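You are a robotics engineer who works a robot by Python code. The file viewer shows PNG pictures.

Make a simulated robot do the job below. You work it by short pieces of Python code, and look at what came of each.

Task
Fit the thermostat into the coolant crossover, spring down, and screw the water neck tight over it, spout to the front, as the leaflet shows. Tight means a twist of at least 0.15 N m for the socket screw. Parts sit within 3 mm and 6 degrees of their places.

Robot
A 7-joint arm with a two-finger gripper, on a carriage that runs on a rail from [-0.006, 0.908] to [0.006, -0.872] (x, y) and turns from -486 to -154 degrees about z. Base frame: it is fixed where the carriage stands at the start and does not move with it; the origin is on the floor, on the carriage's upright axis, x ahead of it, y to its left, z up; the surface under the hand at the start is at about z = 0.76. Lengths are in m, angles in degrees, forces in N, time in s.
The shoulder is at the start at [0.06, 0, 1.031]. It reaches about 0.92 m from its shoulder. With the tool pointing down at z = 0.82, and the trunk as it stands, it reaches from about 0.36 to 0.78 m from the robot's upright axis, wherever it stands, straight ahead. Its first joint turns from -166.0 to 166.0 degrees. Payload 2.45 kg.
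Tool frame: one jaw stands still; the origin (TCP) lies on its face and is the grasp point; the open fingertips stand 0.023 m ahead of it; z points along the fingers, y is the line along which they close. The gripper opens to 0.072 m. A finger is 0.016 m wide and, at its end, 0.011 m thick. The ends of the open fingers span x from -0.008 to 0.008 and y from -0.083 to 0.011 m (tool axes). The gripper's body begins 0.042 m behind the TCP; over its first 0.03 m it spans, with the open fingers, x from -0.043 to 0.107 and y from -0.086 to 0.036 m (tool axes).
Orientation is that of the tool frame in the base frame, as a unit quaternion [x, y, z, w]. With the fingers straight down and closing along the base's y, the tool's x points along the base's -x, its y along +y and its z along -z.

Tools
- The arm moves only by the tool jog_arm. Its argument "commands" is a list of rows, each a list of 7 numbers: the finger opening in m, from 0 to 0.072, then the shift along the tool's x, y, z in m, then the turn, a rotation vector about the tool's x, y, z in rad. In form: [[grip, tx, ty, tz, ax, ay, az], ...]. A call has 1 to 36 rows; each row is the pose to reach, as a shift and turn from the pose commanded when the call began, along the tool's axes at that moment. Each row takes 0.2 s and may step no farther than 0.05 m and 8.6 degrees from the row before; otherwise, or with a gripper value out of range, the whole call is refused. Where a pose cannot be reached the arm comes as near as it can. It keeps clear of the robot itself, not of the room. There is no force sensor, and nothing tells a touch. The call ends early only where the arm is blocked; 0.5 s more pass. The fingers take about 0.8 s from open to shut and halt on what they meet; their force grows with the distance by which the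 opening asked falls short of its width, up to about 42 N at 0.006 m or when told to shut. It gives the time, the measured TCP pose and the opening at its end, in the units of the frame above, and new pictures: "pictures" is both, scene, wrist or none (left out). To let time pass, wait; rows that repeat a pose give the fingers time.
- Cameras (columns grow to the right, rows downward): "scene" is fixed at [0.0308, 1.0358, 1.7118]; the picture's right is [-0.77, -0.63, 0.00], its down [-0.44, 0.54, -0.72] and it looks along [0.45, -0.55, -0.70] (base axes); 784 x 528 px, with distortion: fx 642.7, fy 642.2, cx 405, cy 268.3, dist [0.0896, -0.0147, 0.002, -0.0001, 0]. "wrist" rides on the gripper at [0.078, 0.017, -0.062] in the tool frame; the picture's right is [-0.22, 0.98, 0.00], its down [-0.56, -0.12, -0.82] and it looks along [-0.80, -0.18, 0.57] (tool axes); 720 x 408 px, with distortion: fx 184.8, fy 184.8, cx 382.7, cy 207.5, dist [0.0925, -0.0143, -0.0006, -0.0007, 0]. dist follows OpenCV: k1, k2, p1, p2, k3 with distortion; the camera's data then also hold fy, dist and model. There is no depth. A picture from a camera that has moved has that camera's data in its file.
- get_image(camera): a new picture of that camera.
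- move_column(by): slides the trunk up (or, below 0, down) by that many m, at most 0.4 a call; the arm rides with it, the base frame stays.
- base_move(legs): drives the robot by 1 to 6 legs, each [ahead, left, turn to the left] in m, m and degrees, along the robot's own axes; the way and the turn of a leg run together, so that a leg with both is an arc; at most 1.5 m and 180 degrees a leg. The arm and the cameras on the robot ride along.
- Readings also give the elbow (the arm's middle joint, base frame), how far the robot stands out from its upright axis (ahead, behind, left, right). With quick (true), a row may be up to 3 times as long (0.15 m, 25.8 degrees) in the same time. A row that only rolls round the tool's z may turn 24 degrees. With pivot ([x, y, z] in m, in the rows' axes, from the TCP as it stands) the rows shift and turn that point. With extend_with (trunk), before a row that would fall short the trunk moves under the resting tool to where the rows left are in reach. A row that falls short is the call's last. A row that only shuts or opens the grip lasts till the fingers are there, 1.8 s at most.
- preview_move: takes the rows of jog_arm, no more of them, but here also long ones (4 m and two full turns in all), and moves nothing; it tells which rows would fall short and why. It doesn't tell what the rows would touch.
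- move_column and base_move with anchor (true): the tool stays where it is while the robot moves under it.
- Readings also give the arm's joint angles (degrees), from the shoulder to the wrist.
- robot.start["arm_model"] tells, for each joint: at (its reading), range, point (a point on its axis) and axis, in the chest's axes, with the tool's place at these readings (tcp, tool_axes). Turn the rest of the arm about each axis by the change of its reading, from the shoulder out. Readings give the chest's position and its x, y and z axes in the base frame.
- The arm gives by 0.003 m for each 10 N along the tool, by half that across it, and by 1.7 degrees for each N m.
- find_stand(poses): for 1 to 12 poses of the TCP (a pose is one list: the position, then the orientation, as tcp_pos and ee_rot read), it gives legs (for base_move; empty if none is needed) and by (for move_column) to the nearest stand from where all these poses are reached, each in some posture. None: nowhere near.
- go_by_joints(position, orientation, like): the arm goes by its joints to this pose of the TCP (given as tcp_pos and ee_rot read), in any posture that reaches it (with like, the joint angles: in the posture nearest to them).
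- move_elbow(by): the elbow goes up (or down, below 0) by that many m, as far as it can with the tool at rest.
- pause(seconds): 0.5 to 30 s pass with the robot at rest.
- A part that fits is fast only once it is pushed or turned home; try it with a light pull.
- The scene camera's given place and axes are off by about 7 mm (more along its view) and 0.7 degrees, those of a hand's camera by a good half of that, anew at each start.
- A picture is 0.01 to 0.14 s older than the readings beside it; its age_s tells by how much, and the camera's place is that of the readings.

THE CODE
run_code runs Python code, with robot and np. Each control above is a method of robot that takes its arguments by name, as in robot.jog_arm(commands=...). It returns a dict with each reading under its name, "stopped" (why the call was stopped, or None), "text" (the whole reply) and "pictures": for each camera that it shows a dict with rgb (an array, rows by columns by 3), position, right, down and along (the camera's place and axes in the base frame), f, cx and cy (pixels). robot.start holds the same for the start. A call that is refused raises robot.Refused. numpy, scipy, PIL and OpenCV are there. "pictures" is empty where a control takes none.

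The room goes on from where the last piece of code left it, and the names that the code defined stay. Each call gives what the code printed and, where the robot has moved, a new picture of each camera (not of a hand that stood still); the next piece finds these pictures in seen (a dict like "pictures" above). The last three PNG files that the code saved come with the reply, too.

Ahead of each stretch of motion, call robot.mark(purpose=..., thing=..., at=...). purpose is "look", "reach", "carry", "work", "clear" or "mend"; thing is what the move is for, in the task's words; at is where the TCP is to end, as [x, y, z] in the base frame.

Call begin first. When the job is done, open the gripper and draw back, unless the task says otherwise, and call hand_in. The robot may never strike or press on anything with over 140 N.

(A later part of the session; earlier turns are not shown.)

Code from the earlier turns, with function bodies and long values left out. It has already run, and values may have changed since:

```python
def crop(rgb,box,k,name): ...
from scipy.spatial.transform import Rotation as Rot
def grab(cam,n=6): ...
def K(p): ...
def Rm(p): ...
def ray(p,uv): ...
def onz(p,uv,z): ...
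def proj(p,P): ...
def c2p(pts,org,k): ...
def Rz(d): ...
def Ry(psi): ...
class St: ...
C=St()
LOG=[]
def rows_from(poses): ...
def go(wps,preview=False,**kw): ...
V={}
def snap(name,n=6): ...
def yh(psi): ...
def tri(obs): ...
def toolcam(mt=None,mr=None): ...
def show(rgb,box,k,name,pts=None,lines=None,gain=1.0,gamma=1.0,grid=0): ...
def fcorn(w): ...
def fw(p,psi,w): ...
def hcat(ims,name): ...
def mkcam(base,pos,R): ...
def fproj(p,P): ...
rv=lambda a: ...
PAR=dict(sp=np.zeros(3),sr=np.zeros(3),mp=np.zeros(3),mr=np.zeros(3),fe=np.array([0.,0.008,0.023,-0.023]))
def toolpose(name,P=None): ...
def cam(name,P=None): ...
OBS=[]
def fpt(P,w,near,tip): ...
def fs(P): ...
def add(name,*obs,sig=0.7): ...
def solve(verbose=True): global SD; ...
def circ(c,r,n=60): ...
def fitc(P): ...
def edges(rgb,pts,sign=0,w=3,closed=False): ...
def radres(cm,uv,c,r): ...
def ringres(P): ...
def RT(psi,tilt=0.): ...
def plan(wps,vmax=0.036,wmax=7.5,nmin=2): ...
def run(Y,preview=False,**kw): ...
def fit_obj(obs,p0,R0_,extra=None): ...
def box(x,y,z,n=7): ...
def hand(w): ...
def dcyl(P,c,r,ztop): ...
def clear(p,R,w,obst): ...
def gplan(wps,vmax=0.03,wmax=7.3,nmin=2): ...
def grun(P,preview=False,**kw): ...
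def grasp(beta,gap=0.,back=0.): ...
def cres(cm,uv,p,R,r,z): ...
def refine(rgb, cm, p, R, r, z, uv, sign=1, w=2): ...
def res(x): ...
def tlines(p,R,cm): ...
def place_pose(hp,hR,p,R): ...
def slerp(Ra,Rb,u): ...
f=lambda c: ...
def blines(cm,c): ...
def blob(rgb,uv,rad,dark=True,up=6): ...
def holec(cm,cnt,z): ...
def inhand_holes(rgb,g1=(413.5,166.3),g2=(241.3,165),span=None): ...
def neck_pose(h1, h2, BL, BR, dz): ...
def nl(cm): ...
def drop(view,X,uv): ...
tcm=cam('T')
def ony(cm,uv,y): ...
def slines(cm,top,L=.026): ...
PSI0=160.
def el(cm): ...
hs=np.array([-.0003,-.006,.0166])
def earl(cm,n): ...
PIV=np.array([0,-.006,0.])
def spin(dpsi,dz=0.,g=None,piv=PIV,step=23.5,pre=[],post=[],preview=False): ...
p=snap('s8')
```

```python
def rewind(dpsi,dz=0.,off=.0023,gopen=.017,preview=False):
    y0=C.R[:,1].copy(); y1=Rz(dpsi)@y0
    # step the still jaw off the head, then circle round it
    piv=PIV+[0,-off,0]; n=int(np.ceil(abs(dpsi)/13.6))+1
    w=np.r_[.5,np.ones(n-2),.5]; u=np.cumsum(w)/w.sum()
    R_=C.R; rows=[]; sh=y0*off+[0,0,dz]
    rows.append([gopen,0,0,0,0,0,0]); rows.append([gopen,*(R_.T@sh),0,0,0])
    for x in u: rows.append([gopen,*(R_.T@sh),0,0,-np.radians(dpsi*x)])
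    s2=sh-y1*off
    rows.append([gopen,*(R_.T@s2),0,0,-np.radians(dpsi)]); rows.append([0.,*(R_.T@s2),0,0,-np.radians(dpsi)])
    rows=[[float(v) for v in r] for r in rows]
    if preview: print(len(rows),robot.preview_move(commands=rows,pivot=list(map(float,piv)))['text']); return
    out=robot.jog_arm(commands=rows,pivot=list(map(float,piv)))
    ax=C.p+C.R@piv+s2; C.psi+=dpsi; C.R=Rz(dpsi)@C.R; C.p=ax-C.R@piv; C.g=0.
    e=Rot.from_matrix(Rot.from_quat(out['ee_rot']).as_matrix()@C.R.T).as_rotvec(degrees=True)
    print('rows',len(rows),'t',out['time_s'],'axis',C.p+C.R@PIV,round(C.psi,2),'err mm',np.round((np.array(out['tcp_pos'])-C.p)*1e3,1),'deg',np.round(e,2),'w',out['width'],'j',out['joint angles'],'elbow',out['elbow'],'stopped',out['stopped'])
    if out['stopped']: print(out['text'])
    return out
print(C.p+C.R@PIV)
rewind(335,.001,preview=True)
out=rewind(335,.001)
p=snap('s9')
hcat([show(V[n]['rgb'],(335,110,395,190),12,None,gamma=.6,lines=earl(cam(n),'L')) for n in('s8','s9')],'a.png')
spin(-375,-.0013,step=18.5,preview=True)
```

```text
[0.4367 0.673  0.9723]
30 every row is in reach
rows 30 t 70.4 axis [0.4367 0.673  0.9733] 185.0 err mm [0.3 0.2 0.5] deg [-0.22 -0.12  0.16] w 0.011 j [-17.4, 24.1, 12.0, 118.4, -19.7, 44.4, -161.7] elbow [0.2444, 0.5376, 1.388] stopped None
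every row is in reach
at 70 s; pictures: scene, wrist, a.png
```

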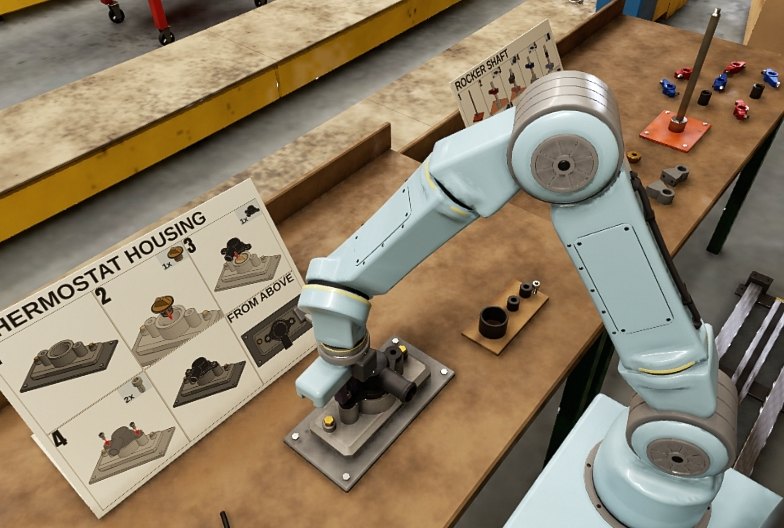

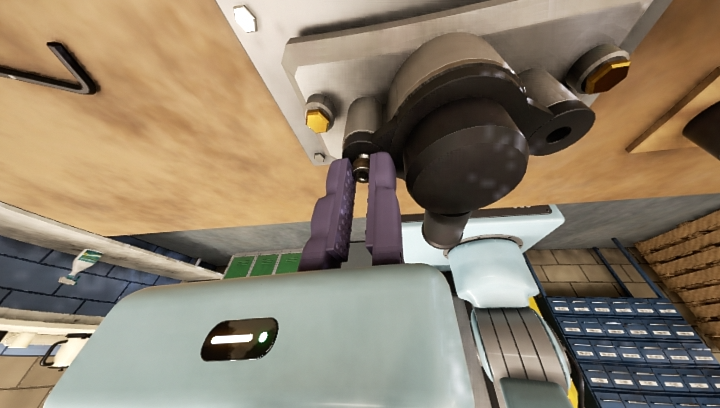

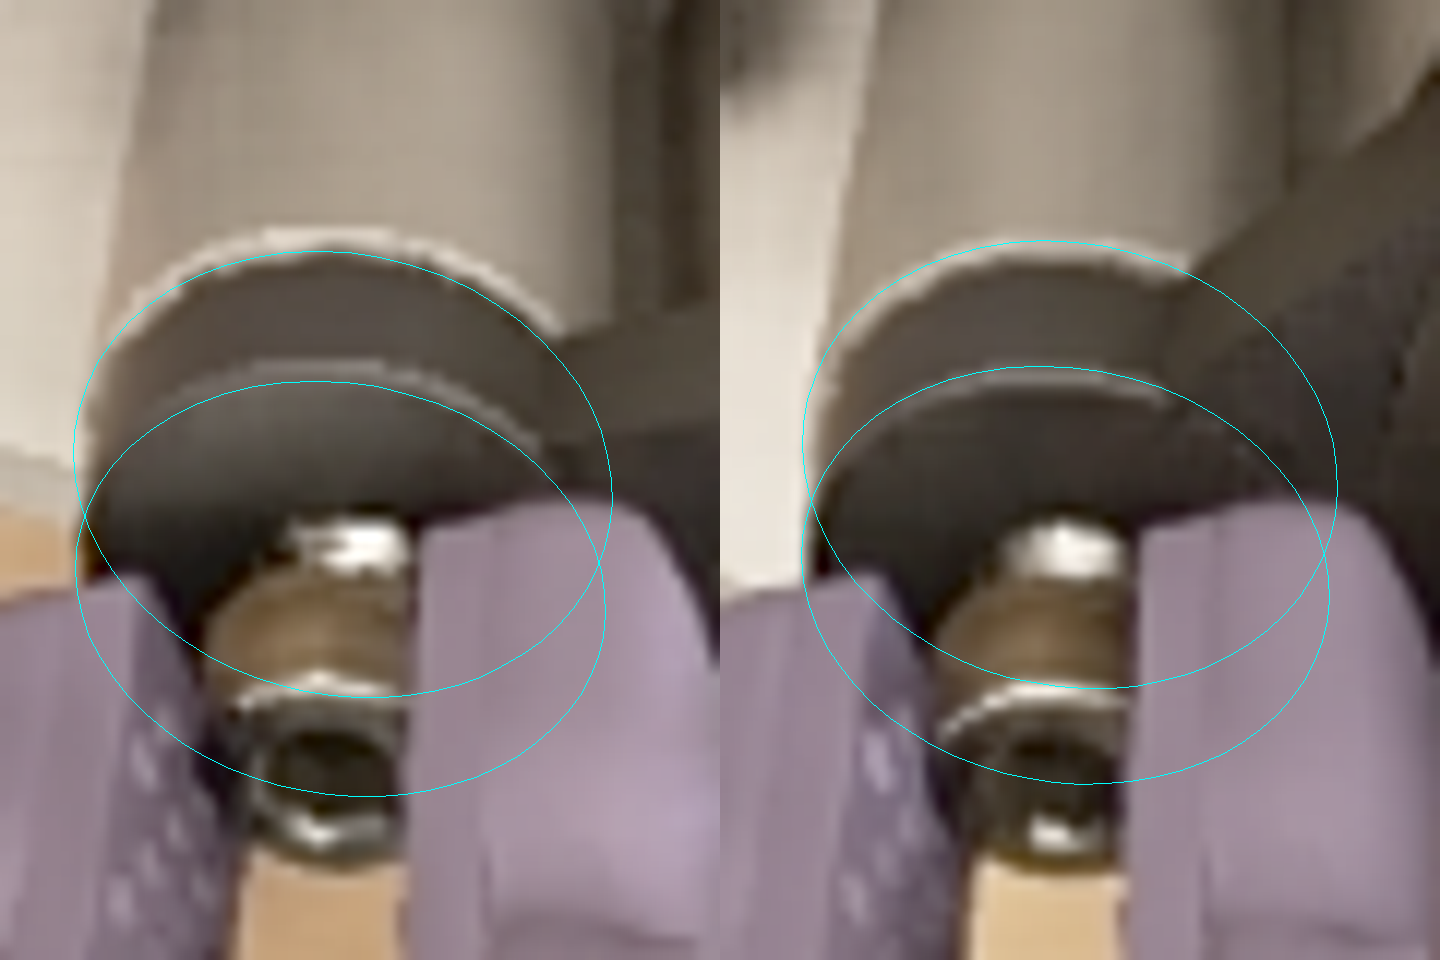

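```python
spin(-375,-.0013,step=18.5)
p=snap('s10')
hcat([show(V[n]['rgb'],(335,110,395,190),12,None,gamma=.6,lines=earl(cam(n),'L')) for n in('s9','s10')],'a.png')
```

```text
rows 22 t 75.2 cmd [0.4357 0.6671 0.972 ] -190.0 err mm [-0.4  0.   0.6] deg [ 0.    0.   -0.21] w 0.011 j [-80.1, 61.3, -87.4, 118.8, 39.4, 88.7, 129.6] stopped None
at 75 s; pictures: scene, wrist, a.png
```

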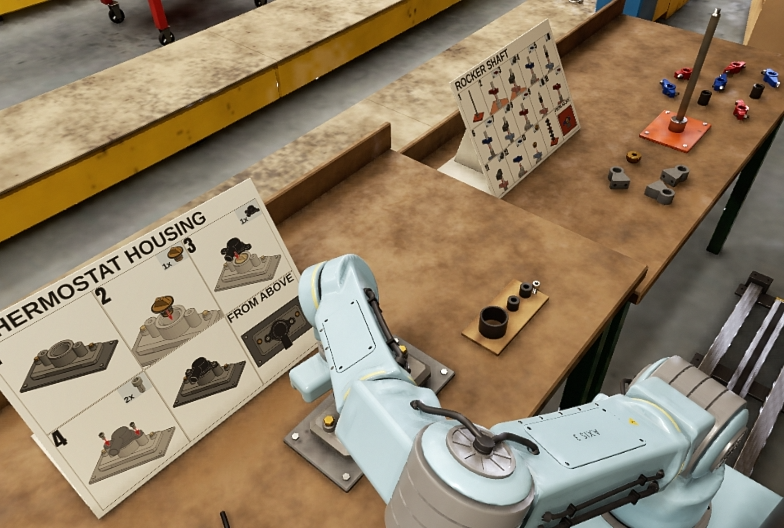

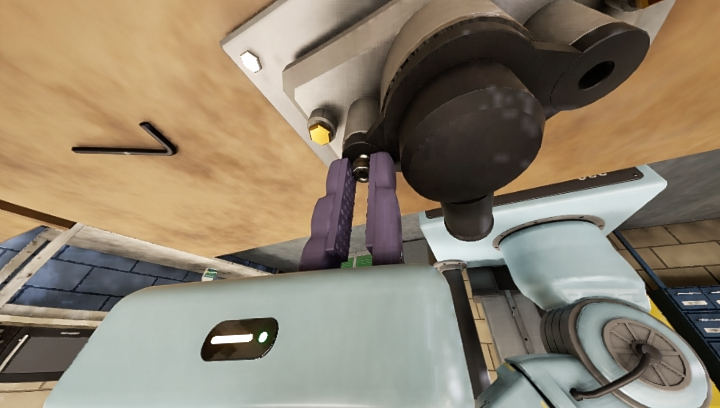

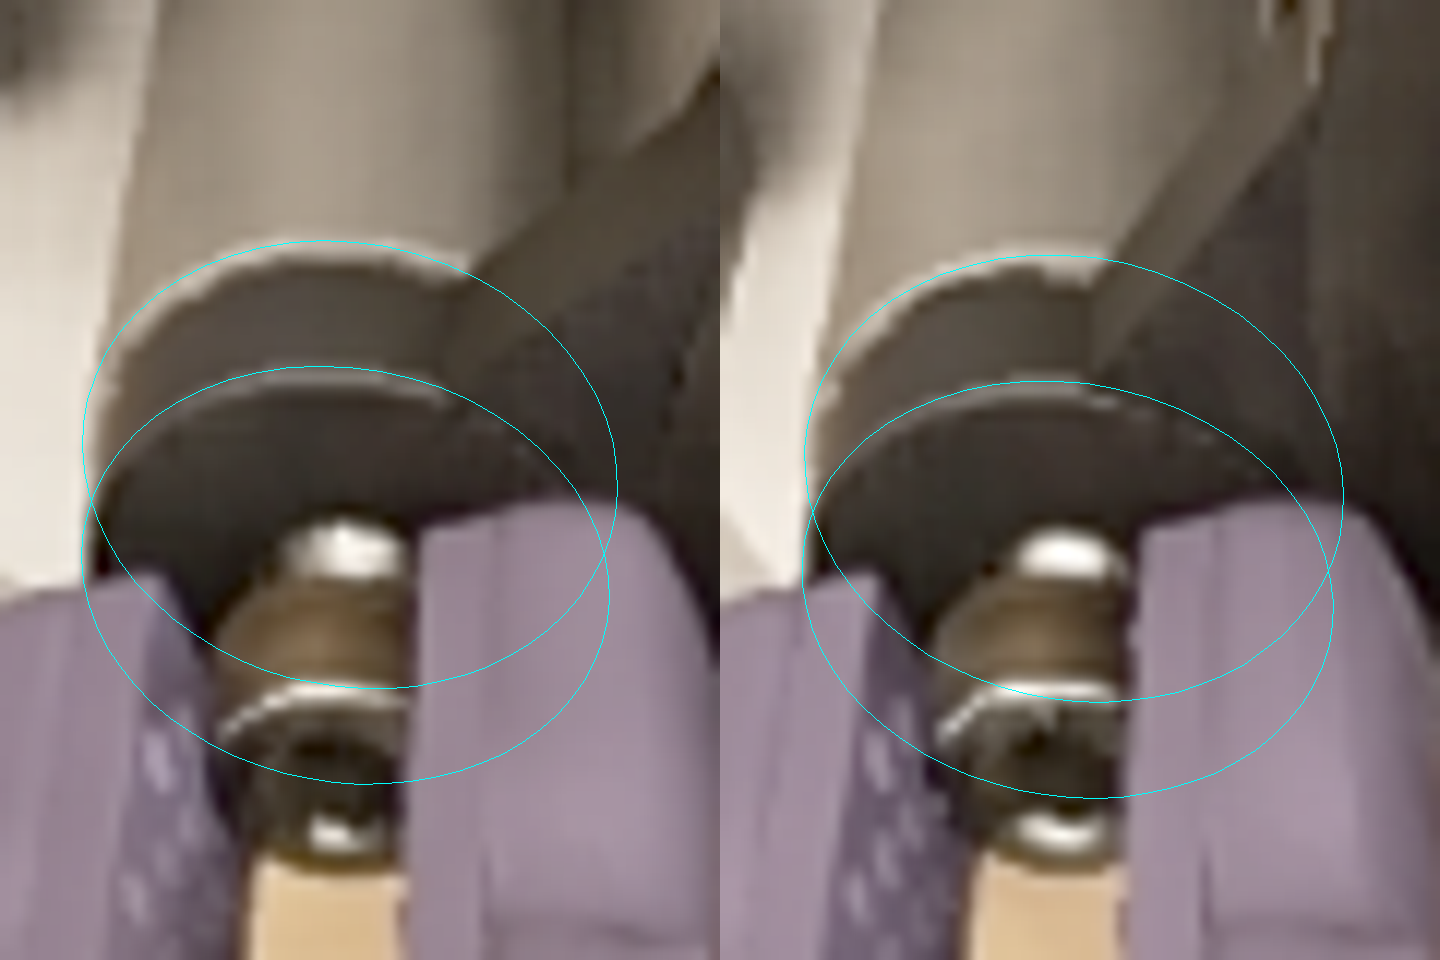

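```python
def good(o): return o is not None and not o['stopped']
for nm,back in (('s11',375),('s12',390)):
    o_=rewind(back,0.)
    if not good(o_): break
    o_=spin(-390,-.0012,step=18.5)
    snap(nm)
    if not good(o_): break
hcat([show(V[n]['rgb'],(340,120,390,190),10,None,gamma=.6,lines=earl(cam(n),'L')) for n in('s10','s11','s12')],'a.png')
```

```text
rows 33 t 82.9 axis [0.4367 0.673  0.972 ] 185.0 err mm [-0.  -0.3  0.7] deg [-0.    0.11 -0.07] w 0.0114 j [-17.3, 24.1, 12.0, 118.5, -19.4, 44.3, -161.8] elbow [0.2447, 0.5414, 1.3854] stopped None
rows 23 t 87.9 cmd [0.4342 0.6676 0.9708] -205.0 err mm [-0.6 -1.   0.5] deg [ 0.14  0.09 -0.29] w 0.0114 j [-80.3, 64.5, -90.0, 119.1, 39.4, 93.3, 141.1] stopped None
rows 34 t 95.7 axis [0.4367 0.673  0.9708] 185.0 err mm [-0.  -0.1 -0.2] deg [-0.01  0.34  0.27] w 0.0114 j [-16.8, 24.5, 12.7, 118.5, -19.9, 44.2, -161.5] elbow [0.2503, 0.5403, 1.3831] stopped None
rows 23 t 100.7 cmd [0.4342 0.6676 0.9696] -205.0 err mm [-0.6 -0.2 -0.4] deg [-0.05 -0.22 -0.18] w 0.0114 j [-80.5, 64.7, -90.2, 119.3, 39.8, 93.0, 141.1] stopped None
at 101 s; pictures: scene, wrist, a.png
```

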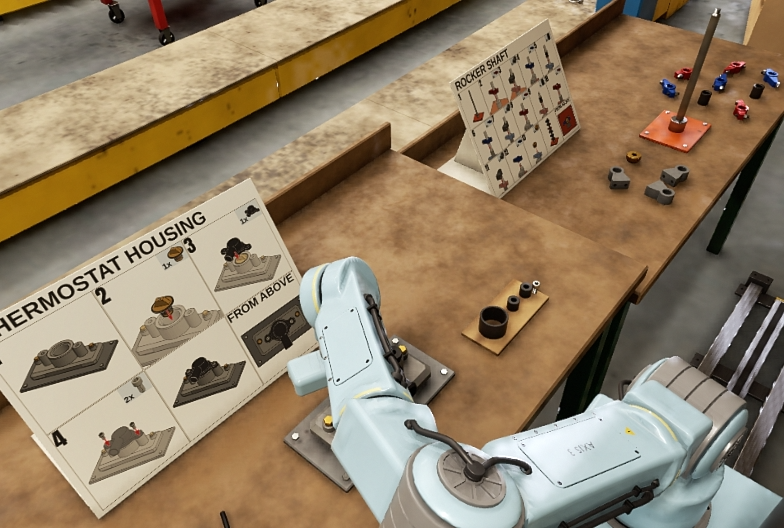

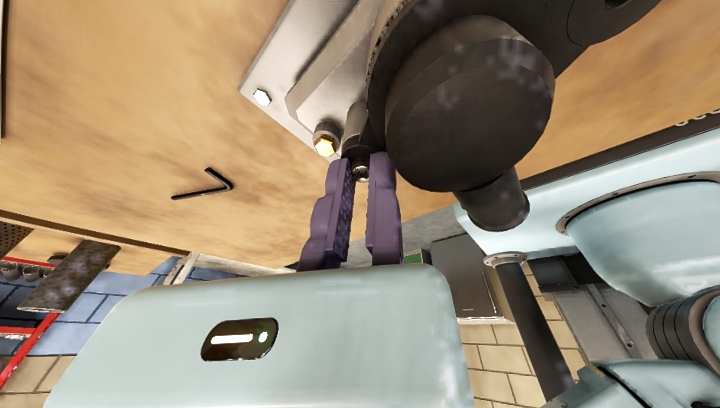

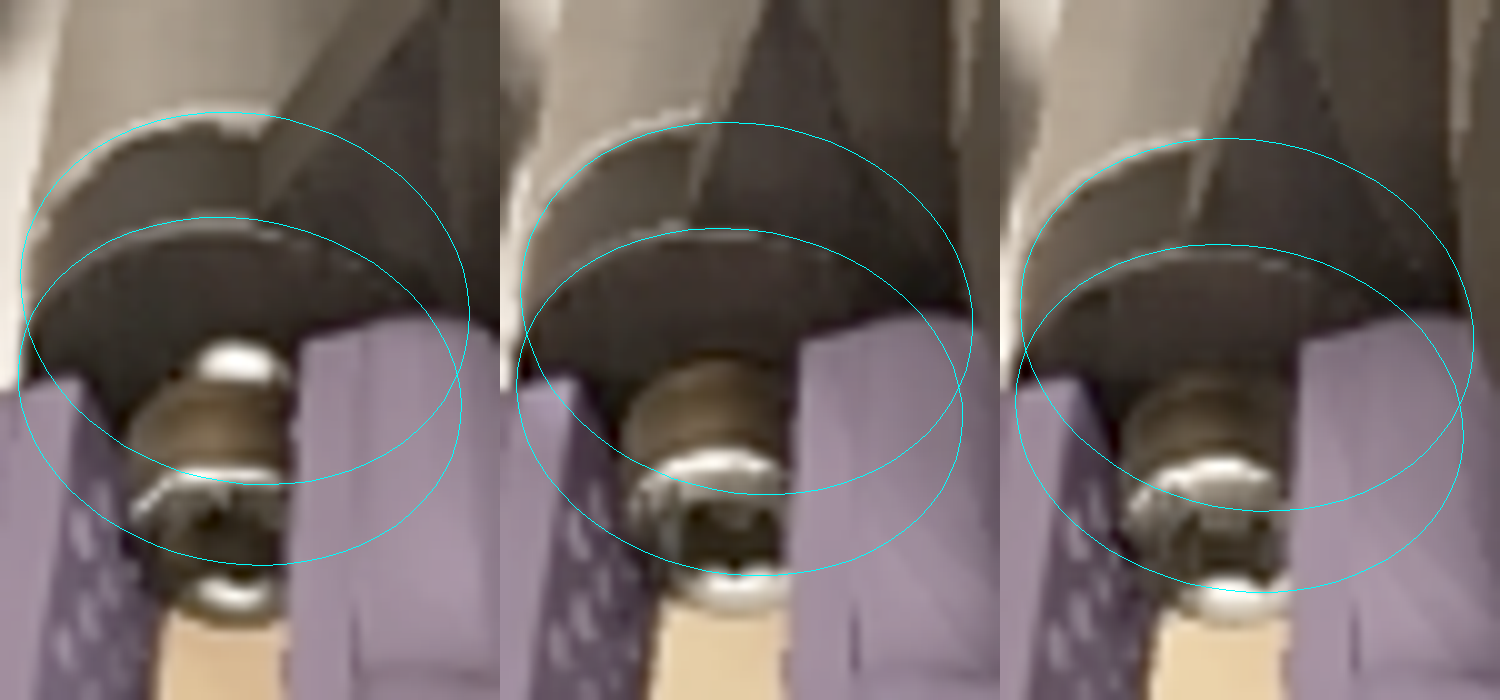

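```python
for gap in (0,.001,.002,.003):
    print(gap,(fproj(tcm,[.0058,-.0058,.0166])-fproj(tcm,[.0134,-.0058,.0246+gap]))[0,1]*10)
AXL=C.p+C.R@PIV; ZL=C.p[2]; print(AXL)
robot.mark(purpose='clear',thing='socket screw',at=list(C.p+[0,0,.045]))
p_=C.p.copy();ps=C.psi;y_=yh(ps)
run([[*p_,ps,.017],[*(p_+y_*.0023+[0,0,.002]),ps,.017],[*(p_+y_*.0023+[0,0,.014]),ps,.017],[*(p_+y_*.002+[0,0,.036]),ps+3,.017]])
s2p=PAR['x_screw2'].copy(); PS2=49.6
tgt=np.r_[s2p[:2],0.932]+yh(PS2)*0.011
wp=[([.43,.645,1.04],-170,.017),([.41,.45,1.04],-60,.024),([.365,.29,.985],35,.024),(tgt,PS2,.024)]
Y=plan(wp,wmax=7.6); print(len(Y)); run(Y,True)
robot.mark(purpose='reach',thing='second socket screw',at=list(np.r_[s2p[:2],0.909]+yh(PS2)*0.0065))
run(Y)
p=snap('u1'); show(p['rgb'],(300,80,420,200),10,'a.png',gamma=.7,pts=fproj(cam('u1'),[PAR['x_screw2'],PAR['x_hold2']]))
S11=grab('scene',8); show(S11['rgb'],(320,335,420,435),11,'b.png',gamma=.6,lines=[fproj(cam('S'),circ(PAR[n]+[0,0,.009],r)) for n in('x_bossL','x_bossR') for r in (.0047,.0134)])
```

```text
0 209.8313374834828
0.001 221.74690942837344
0.002 233.54112397635106
0.003 245.21600717247338
[0.4367 0.673  0.9696]
rows 4 t 102.2 cmd [0.4333 0.6658 1.0056] -202.0 0.0 err mm [-0.4  0.2 -1.4] deg [ 0.22 -0.04 -0.01] w 0.0167 j [-81.3, 60.2, -92.3, 117.3, 34.1, 94.2, 140.1] stopped None
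34
would fall short: row 24, 25, 26, 27 (row 24: joint 6, 7 at its end (1 is at the shoulder); short by 0.001 m and 32.0 degrees; another posture of the arm reaches the last pose; with extend_with the robot looks for a place from which the rows are in reach)
rows 34 t 109.5 cmd [0.358  0.2619 0.932 ] 49.6 0.0 err mm [-0.6  0.3  1.8] deg [-0.1  -0.05  0.05] w 0.0237 j [14.4, 24.7, -25.1, 131.7, 14.4, 31.8, -115.3] stopped None
at 109 s; pictures: scene, wrist, a.png, b.png
```

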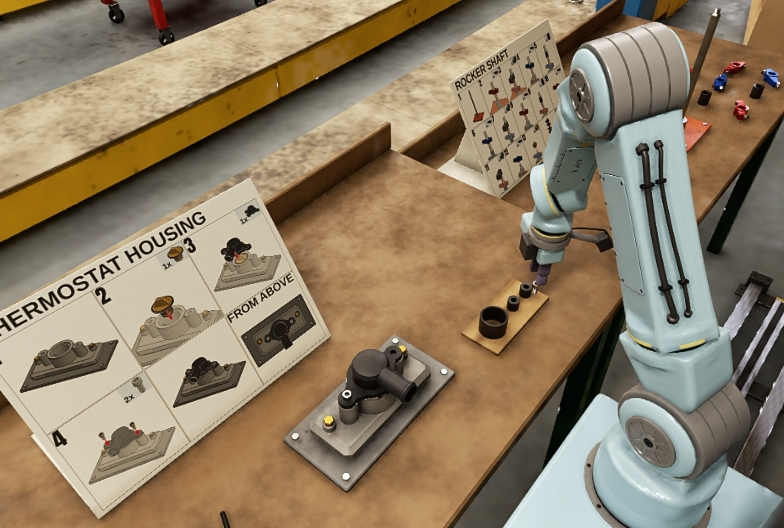

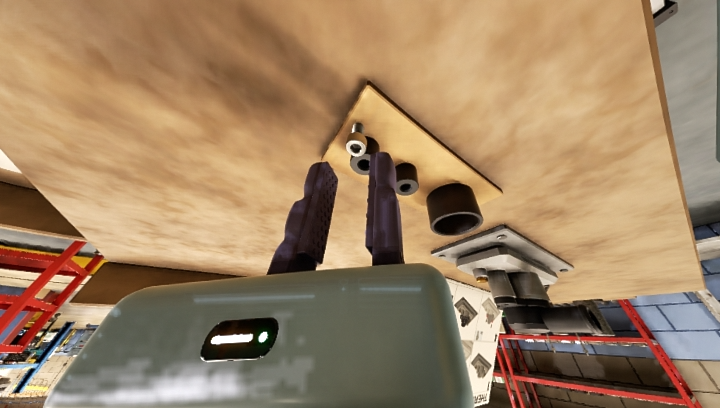

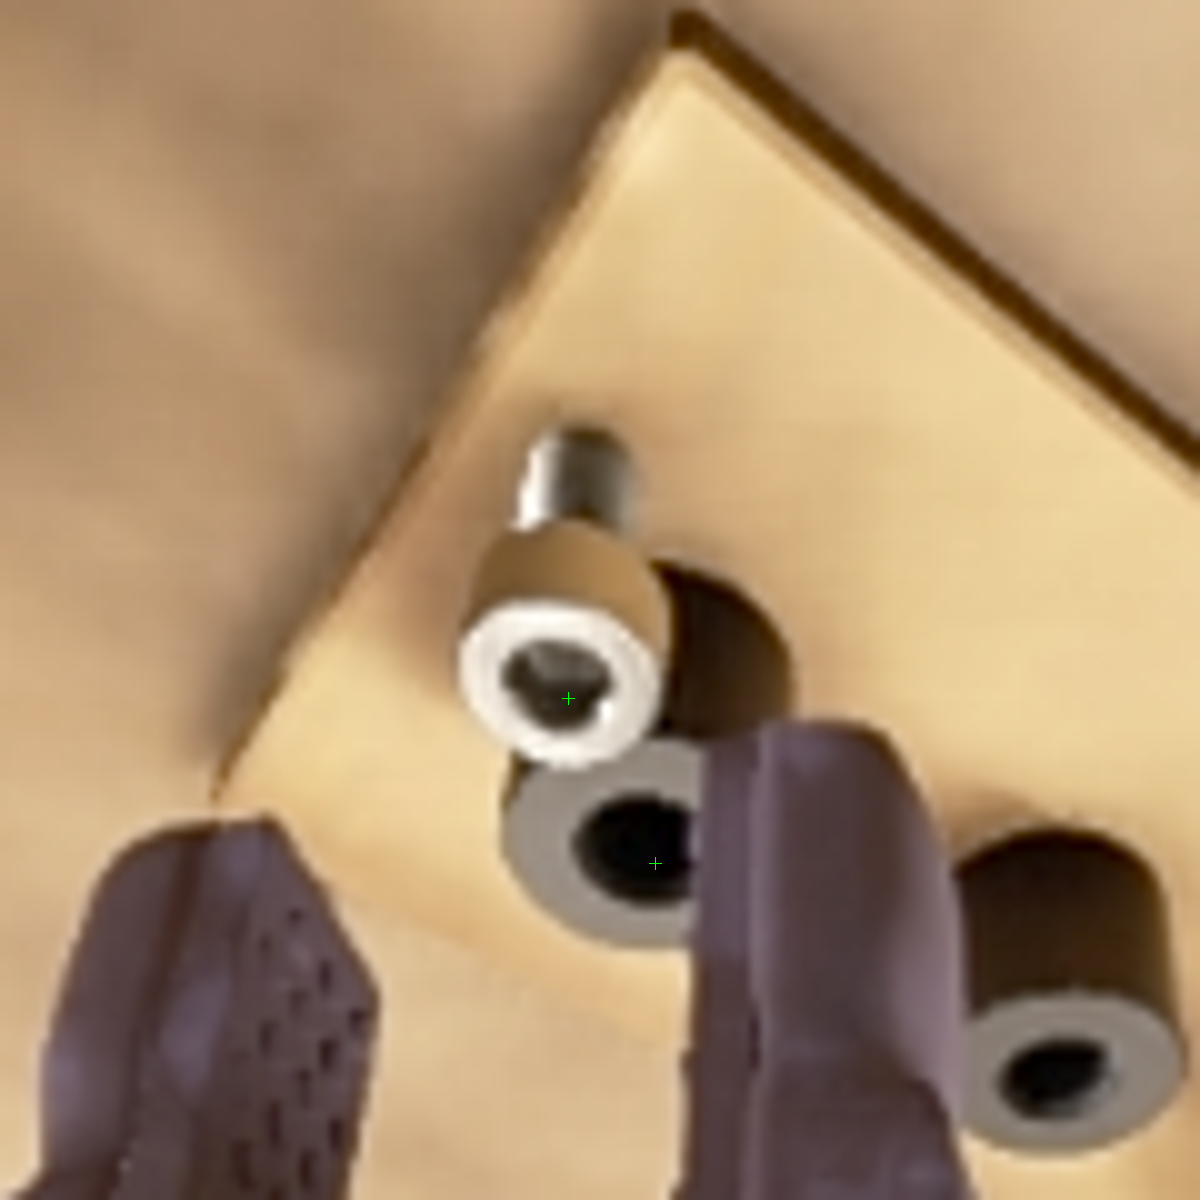

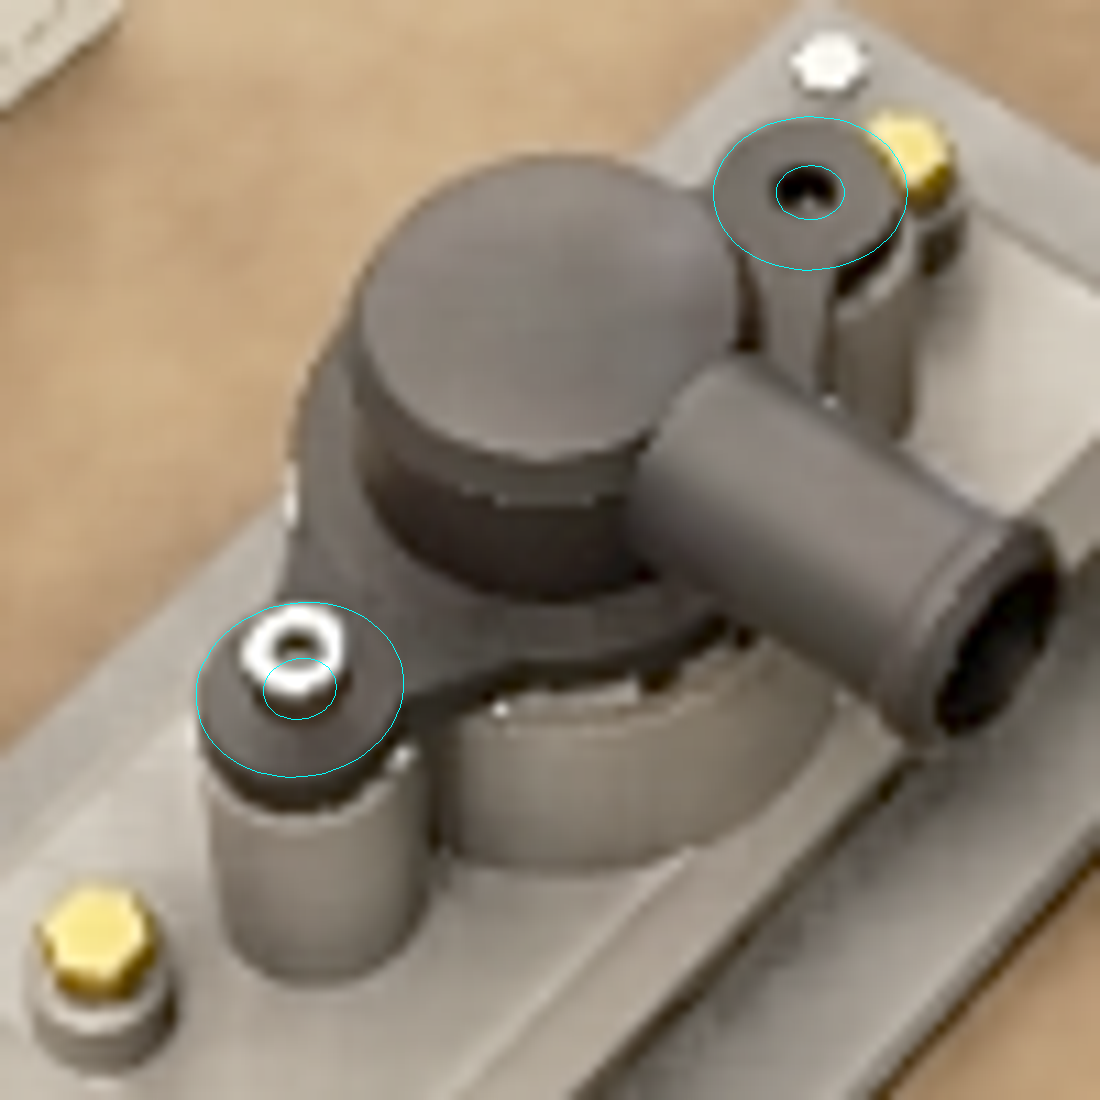

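```python
o=(300,80);k=10
add('screw2',('u1',c2p((561,684),o,k)),sig=.3); add('hold2',('u1',c2p((648,850),o,k)),sig=.5)
add('trayB',('u1',c2p((685,48),o,k)),sig=.7); add('trayA',('u1',c2p((212,805),o,k)),sig=1); add('trayD',('u1',(503,193)),sig=1.)
add('earR',('u1',(531,313)),sig=50)
OBS.pop()
solve(False)
for kk in ('v_u1','x_screw2','x_hold2','x_trayB'): print(kk,PAR[kk],np.round(SD[kk]*1e3,2))
p,R=toolpose('u1'); ct=R.T@(PAR['x_screw2']-p); print(ct)
go([(C.p+C.R@[ct[0]+.0003,ct[1]+.0065+.003,ct[2]-.0175],PS2,.024)],vmax=.008)
p=snap('u2'); show(p['rgb'],(300,100,420,220),10,'a.png',gamma=.7,pts=fproj(cam('u2'),[PAR['x_screw2'],PAR['x_hold2']]))
```

```text
v_u1 [ 0.0002  0.0004  0.0003  0.0001 -0.0003  0.0002] [0.39 0.37 0.45 1.47 1.5  1.46]
x_screw2 [0.3663 0.2544 0.8923] [0.37 0.37 0.79]
x_hold2 [0.3784 0.2687 0.8875] [0.38 0.38 0.8 ]
x_trayB [0.3414 0.2457 0.8668] [0.48 0.53 0.81]
[ 0.0008 -0.0111  0.0401]
rows 4 t 110.6 cmd [0.3585 0.26   0.9094] 49.6 0.0 err mm [-0.9 -0.9  1.9] deg [-0.05  0.1   0.2 ] w 0.0237 j [17.3, 27.8, -22.0, 132.0, 18.0, 27.9, -116.8] stopped None
at 111 s; pictures: scene, wrist, a.png
```

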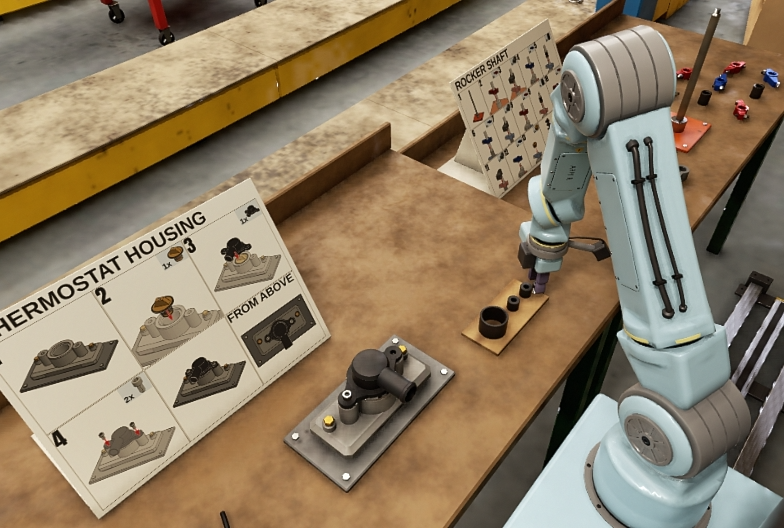

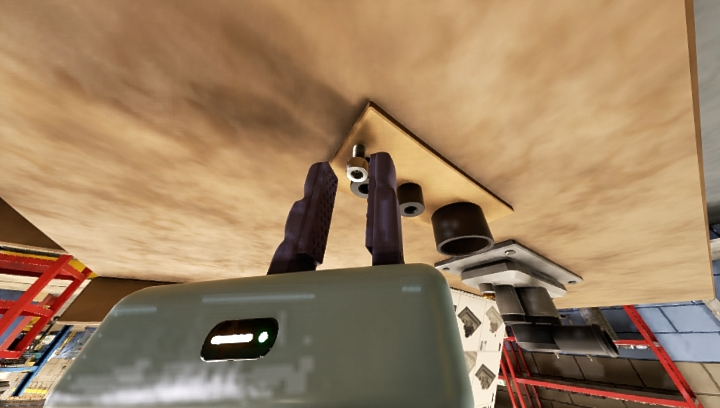

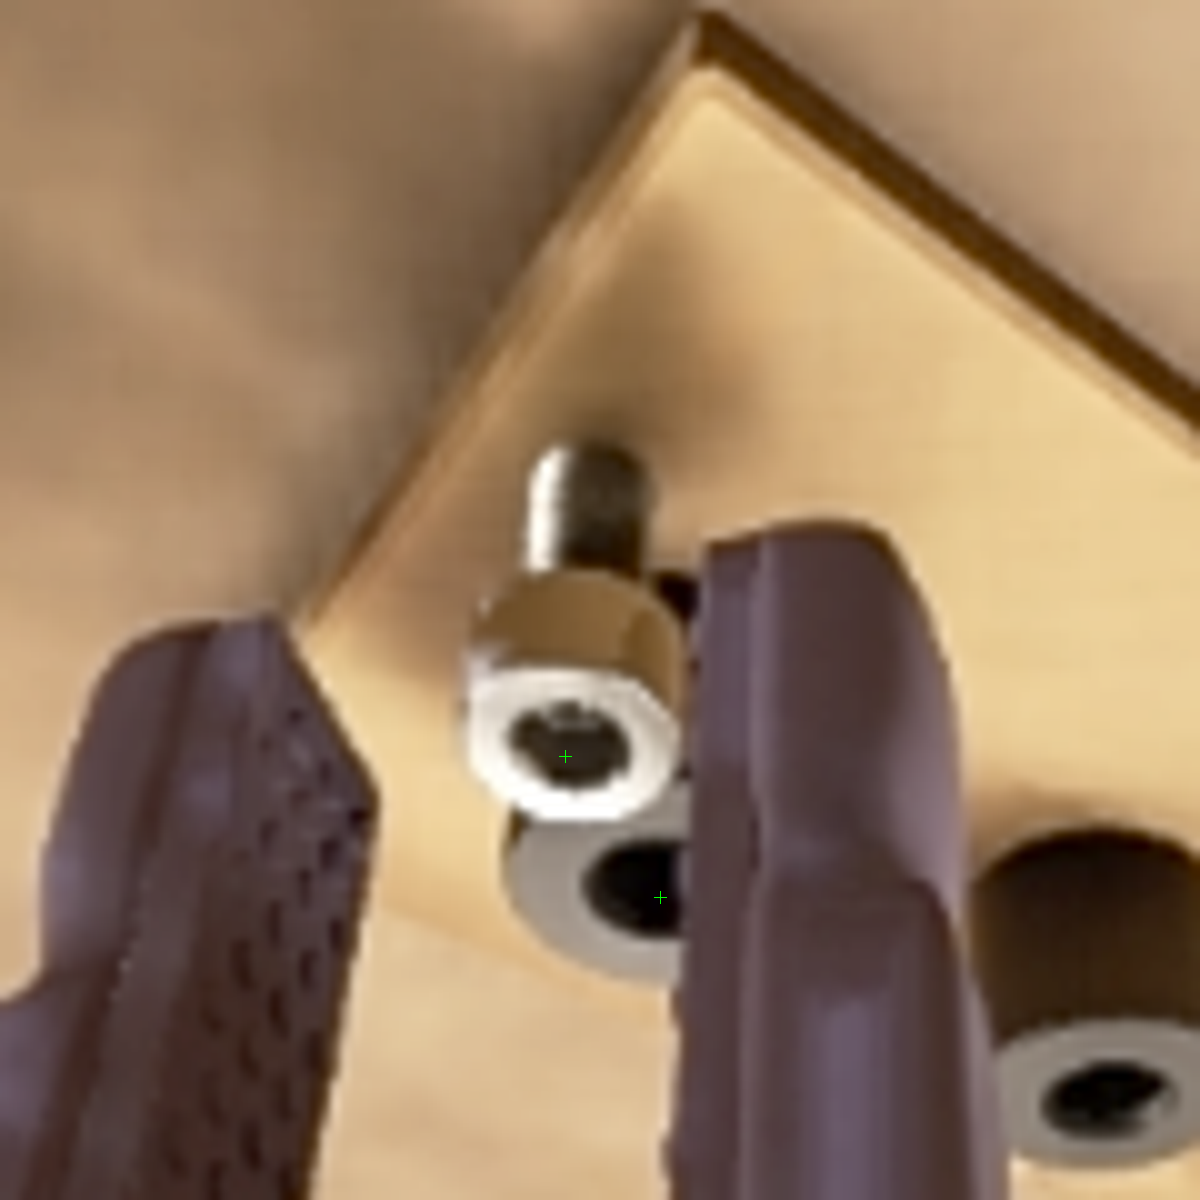

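```python
ct=onz(cam('T'),[c2p((571,745),(300,100),10)],.0176)[0]; print(ct)
q=C.p+C.R@[ct[0]+.0002,ct[1]+.0064,.001]
run([[*(C.p+q)/2,PS2,.0195],[*q,PS2,.016],[*q,PS2,.016],[*q,PS2,0.],[*q,PS2,0.]])
p=snap('u3')
robot.mark(purpose='carry',thing='second socket screw',at=[.437,.563,.975])
go([(C.p+C.R@[.001,0,-.012],PS2,0),(C.p+C.R@[.001,0,-.04],PS2,0)],vmax=.012)
p=snap('u4'); tcm=cam('T'); hcat([show(V[n]['rgb'],(335,130,395,195),12,None,gamma=.7,lines=l) for n,l in (('u3',None),('u4',slines(tcm,hs,.0245)))],'a.png')
```

```text
[-0.0004 -0.0092  0.0176]
rows 5 t 112.0 cmd [0.3607 0.2584 0.9084] 49.6 0.0 err mm [-1.1  1.2 -0. ] deg [-0.15  0.06  0.2 ] w 0.0118 j [17.5, 28.2, -21.7, 131.7, 18.3, 27.7, -116.7] stopped None
rows 5 t 113.4 cmd [0.3601 0.2576 0.9484] 49.6 0.0 err mm [0.4 0.6 0.6] deg [-0.15  0.06  0.2 ] w 0.0118 j [12.3, 23.3, -27.9, 130.2, 11.9, 35.6, -115.1] stopped None
at 113 s; pictures: scene, wrist, a.png
```

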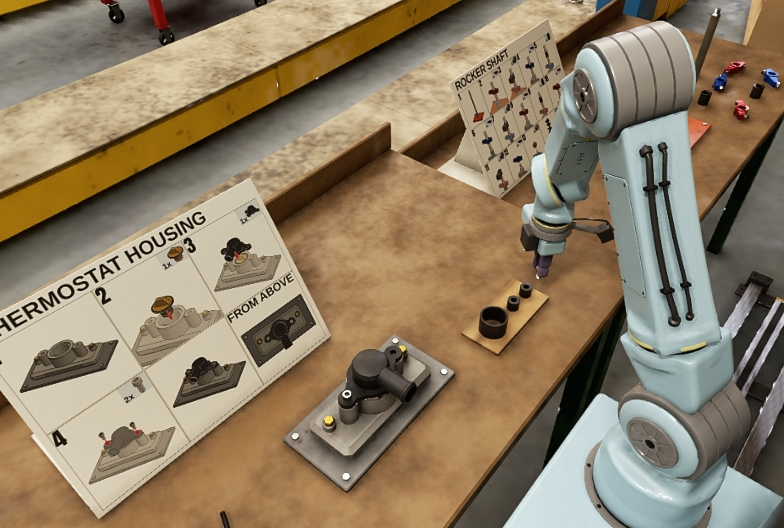

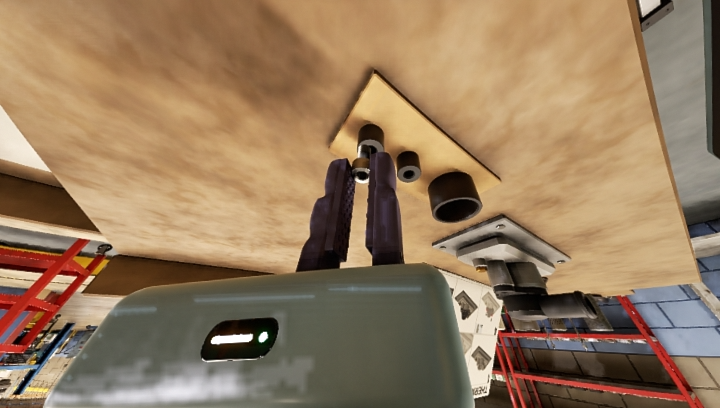

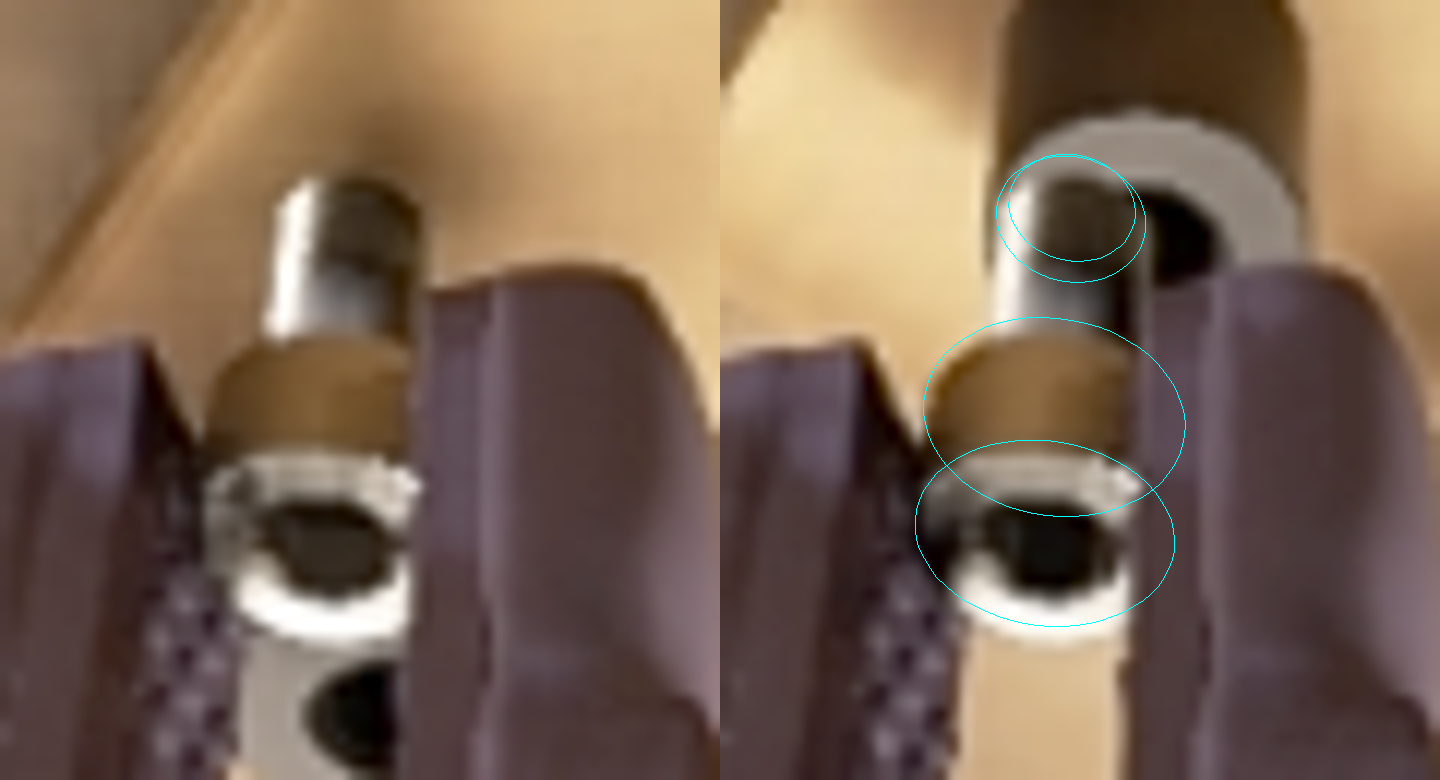

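```python
hs2=np.array([-.0009,-.006,.0162]); tipT=hs2+[0,0,.025]; PSI0=168.
ER=PAR['x_earR'].copy(); ER[:2]=(ER[:2]+PAR['x_bossR'][:2])/2
tgt=ER+[0,0,.008]-Ry(PSI0)@tipT
wp=[([.38,.35,1.0],80,0),([.425,.52,1.025],150,0),(tgt+[0,-.003,.016],PSI0-1,0),(tgt,PSI0,0)]
Y=plan(wp,vmax=.028); print(len(Y),tgt); run(Y,True)
run(Y)
p=snap('u5'); cm=cam('u5')
show(p['rgb'],(320,85,440,195),11,'a.png',gamma=.6,lines=el(cm)+slines(tcm,hs2,.0245))
show(p['rgb'],(320,85,440,195),11,'b.png',gamma=.6)
```

```text
20 [0.4368 0.5626 0.9927]
every row is in reach
rows 20 t 117.9 cmd [0.4368 0.5626 0.9927] 168.0 0.0 err mm [-2.3  1.5 -0.2] deg [0.01 0.11 0.29] w 0.0118 j [-12.5, 17.8, 0.8, 124.2, -11.9, 44.4, -166.0] stopped None
at 118 s; pictures: scene, wrist, a.png, b.png
```

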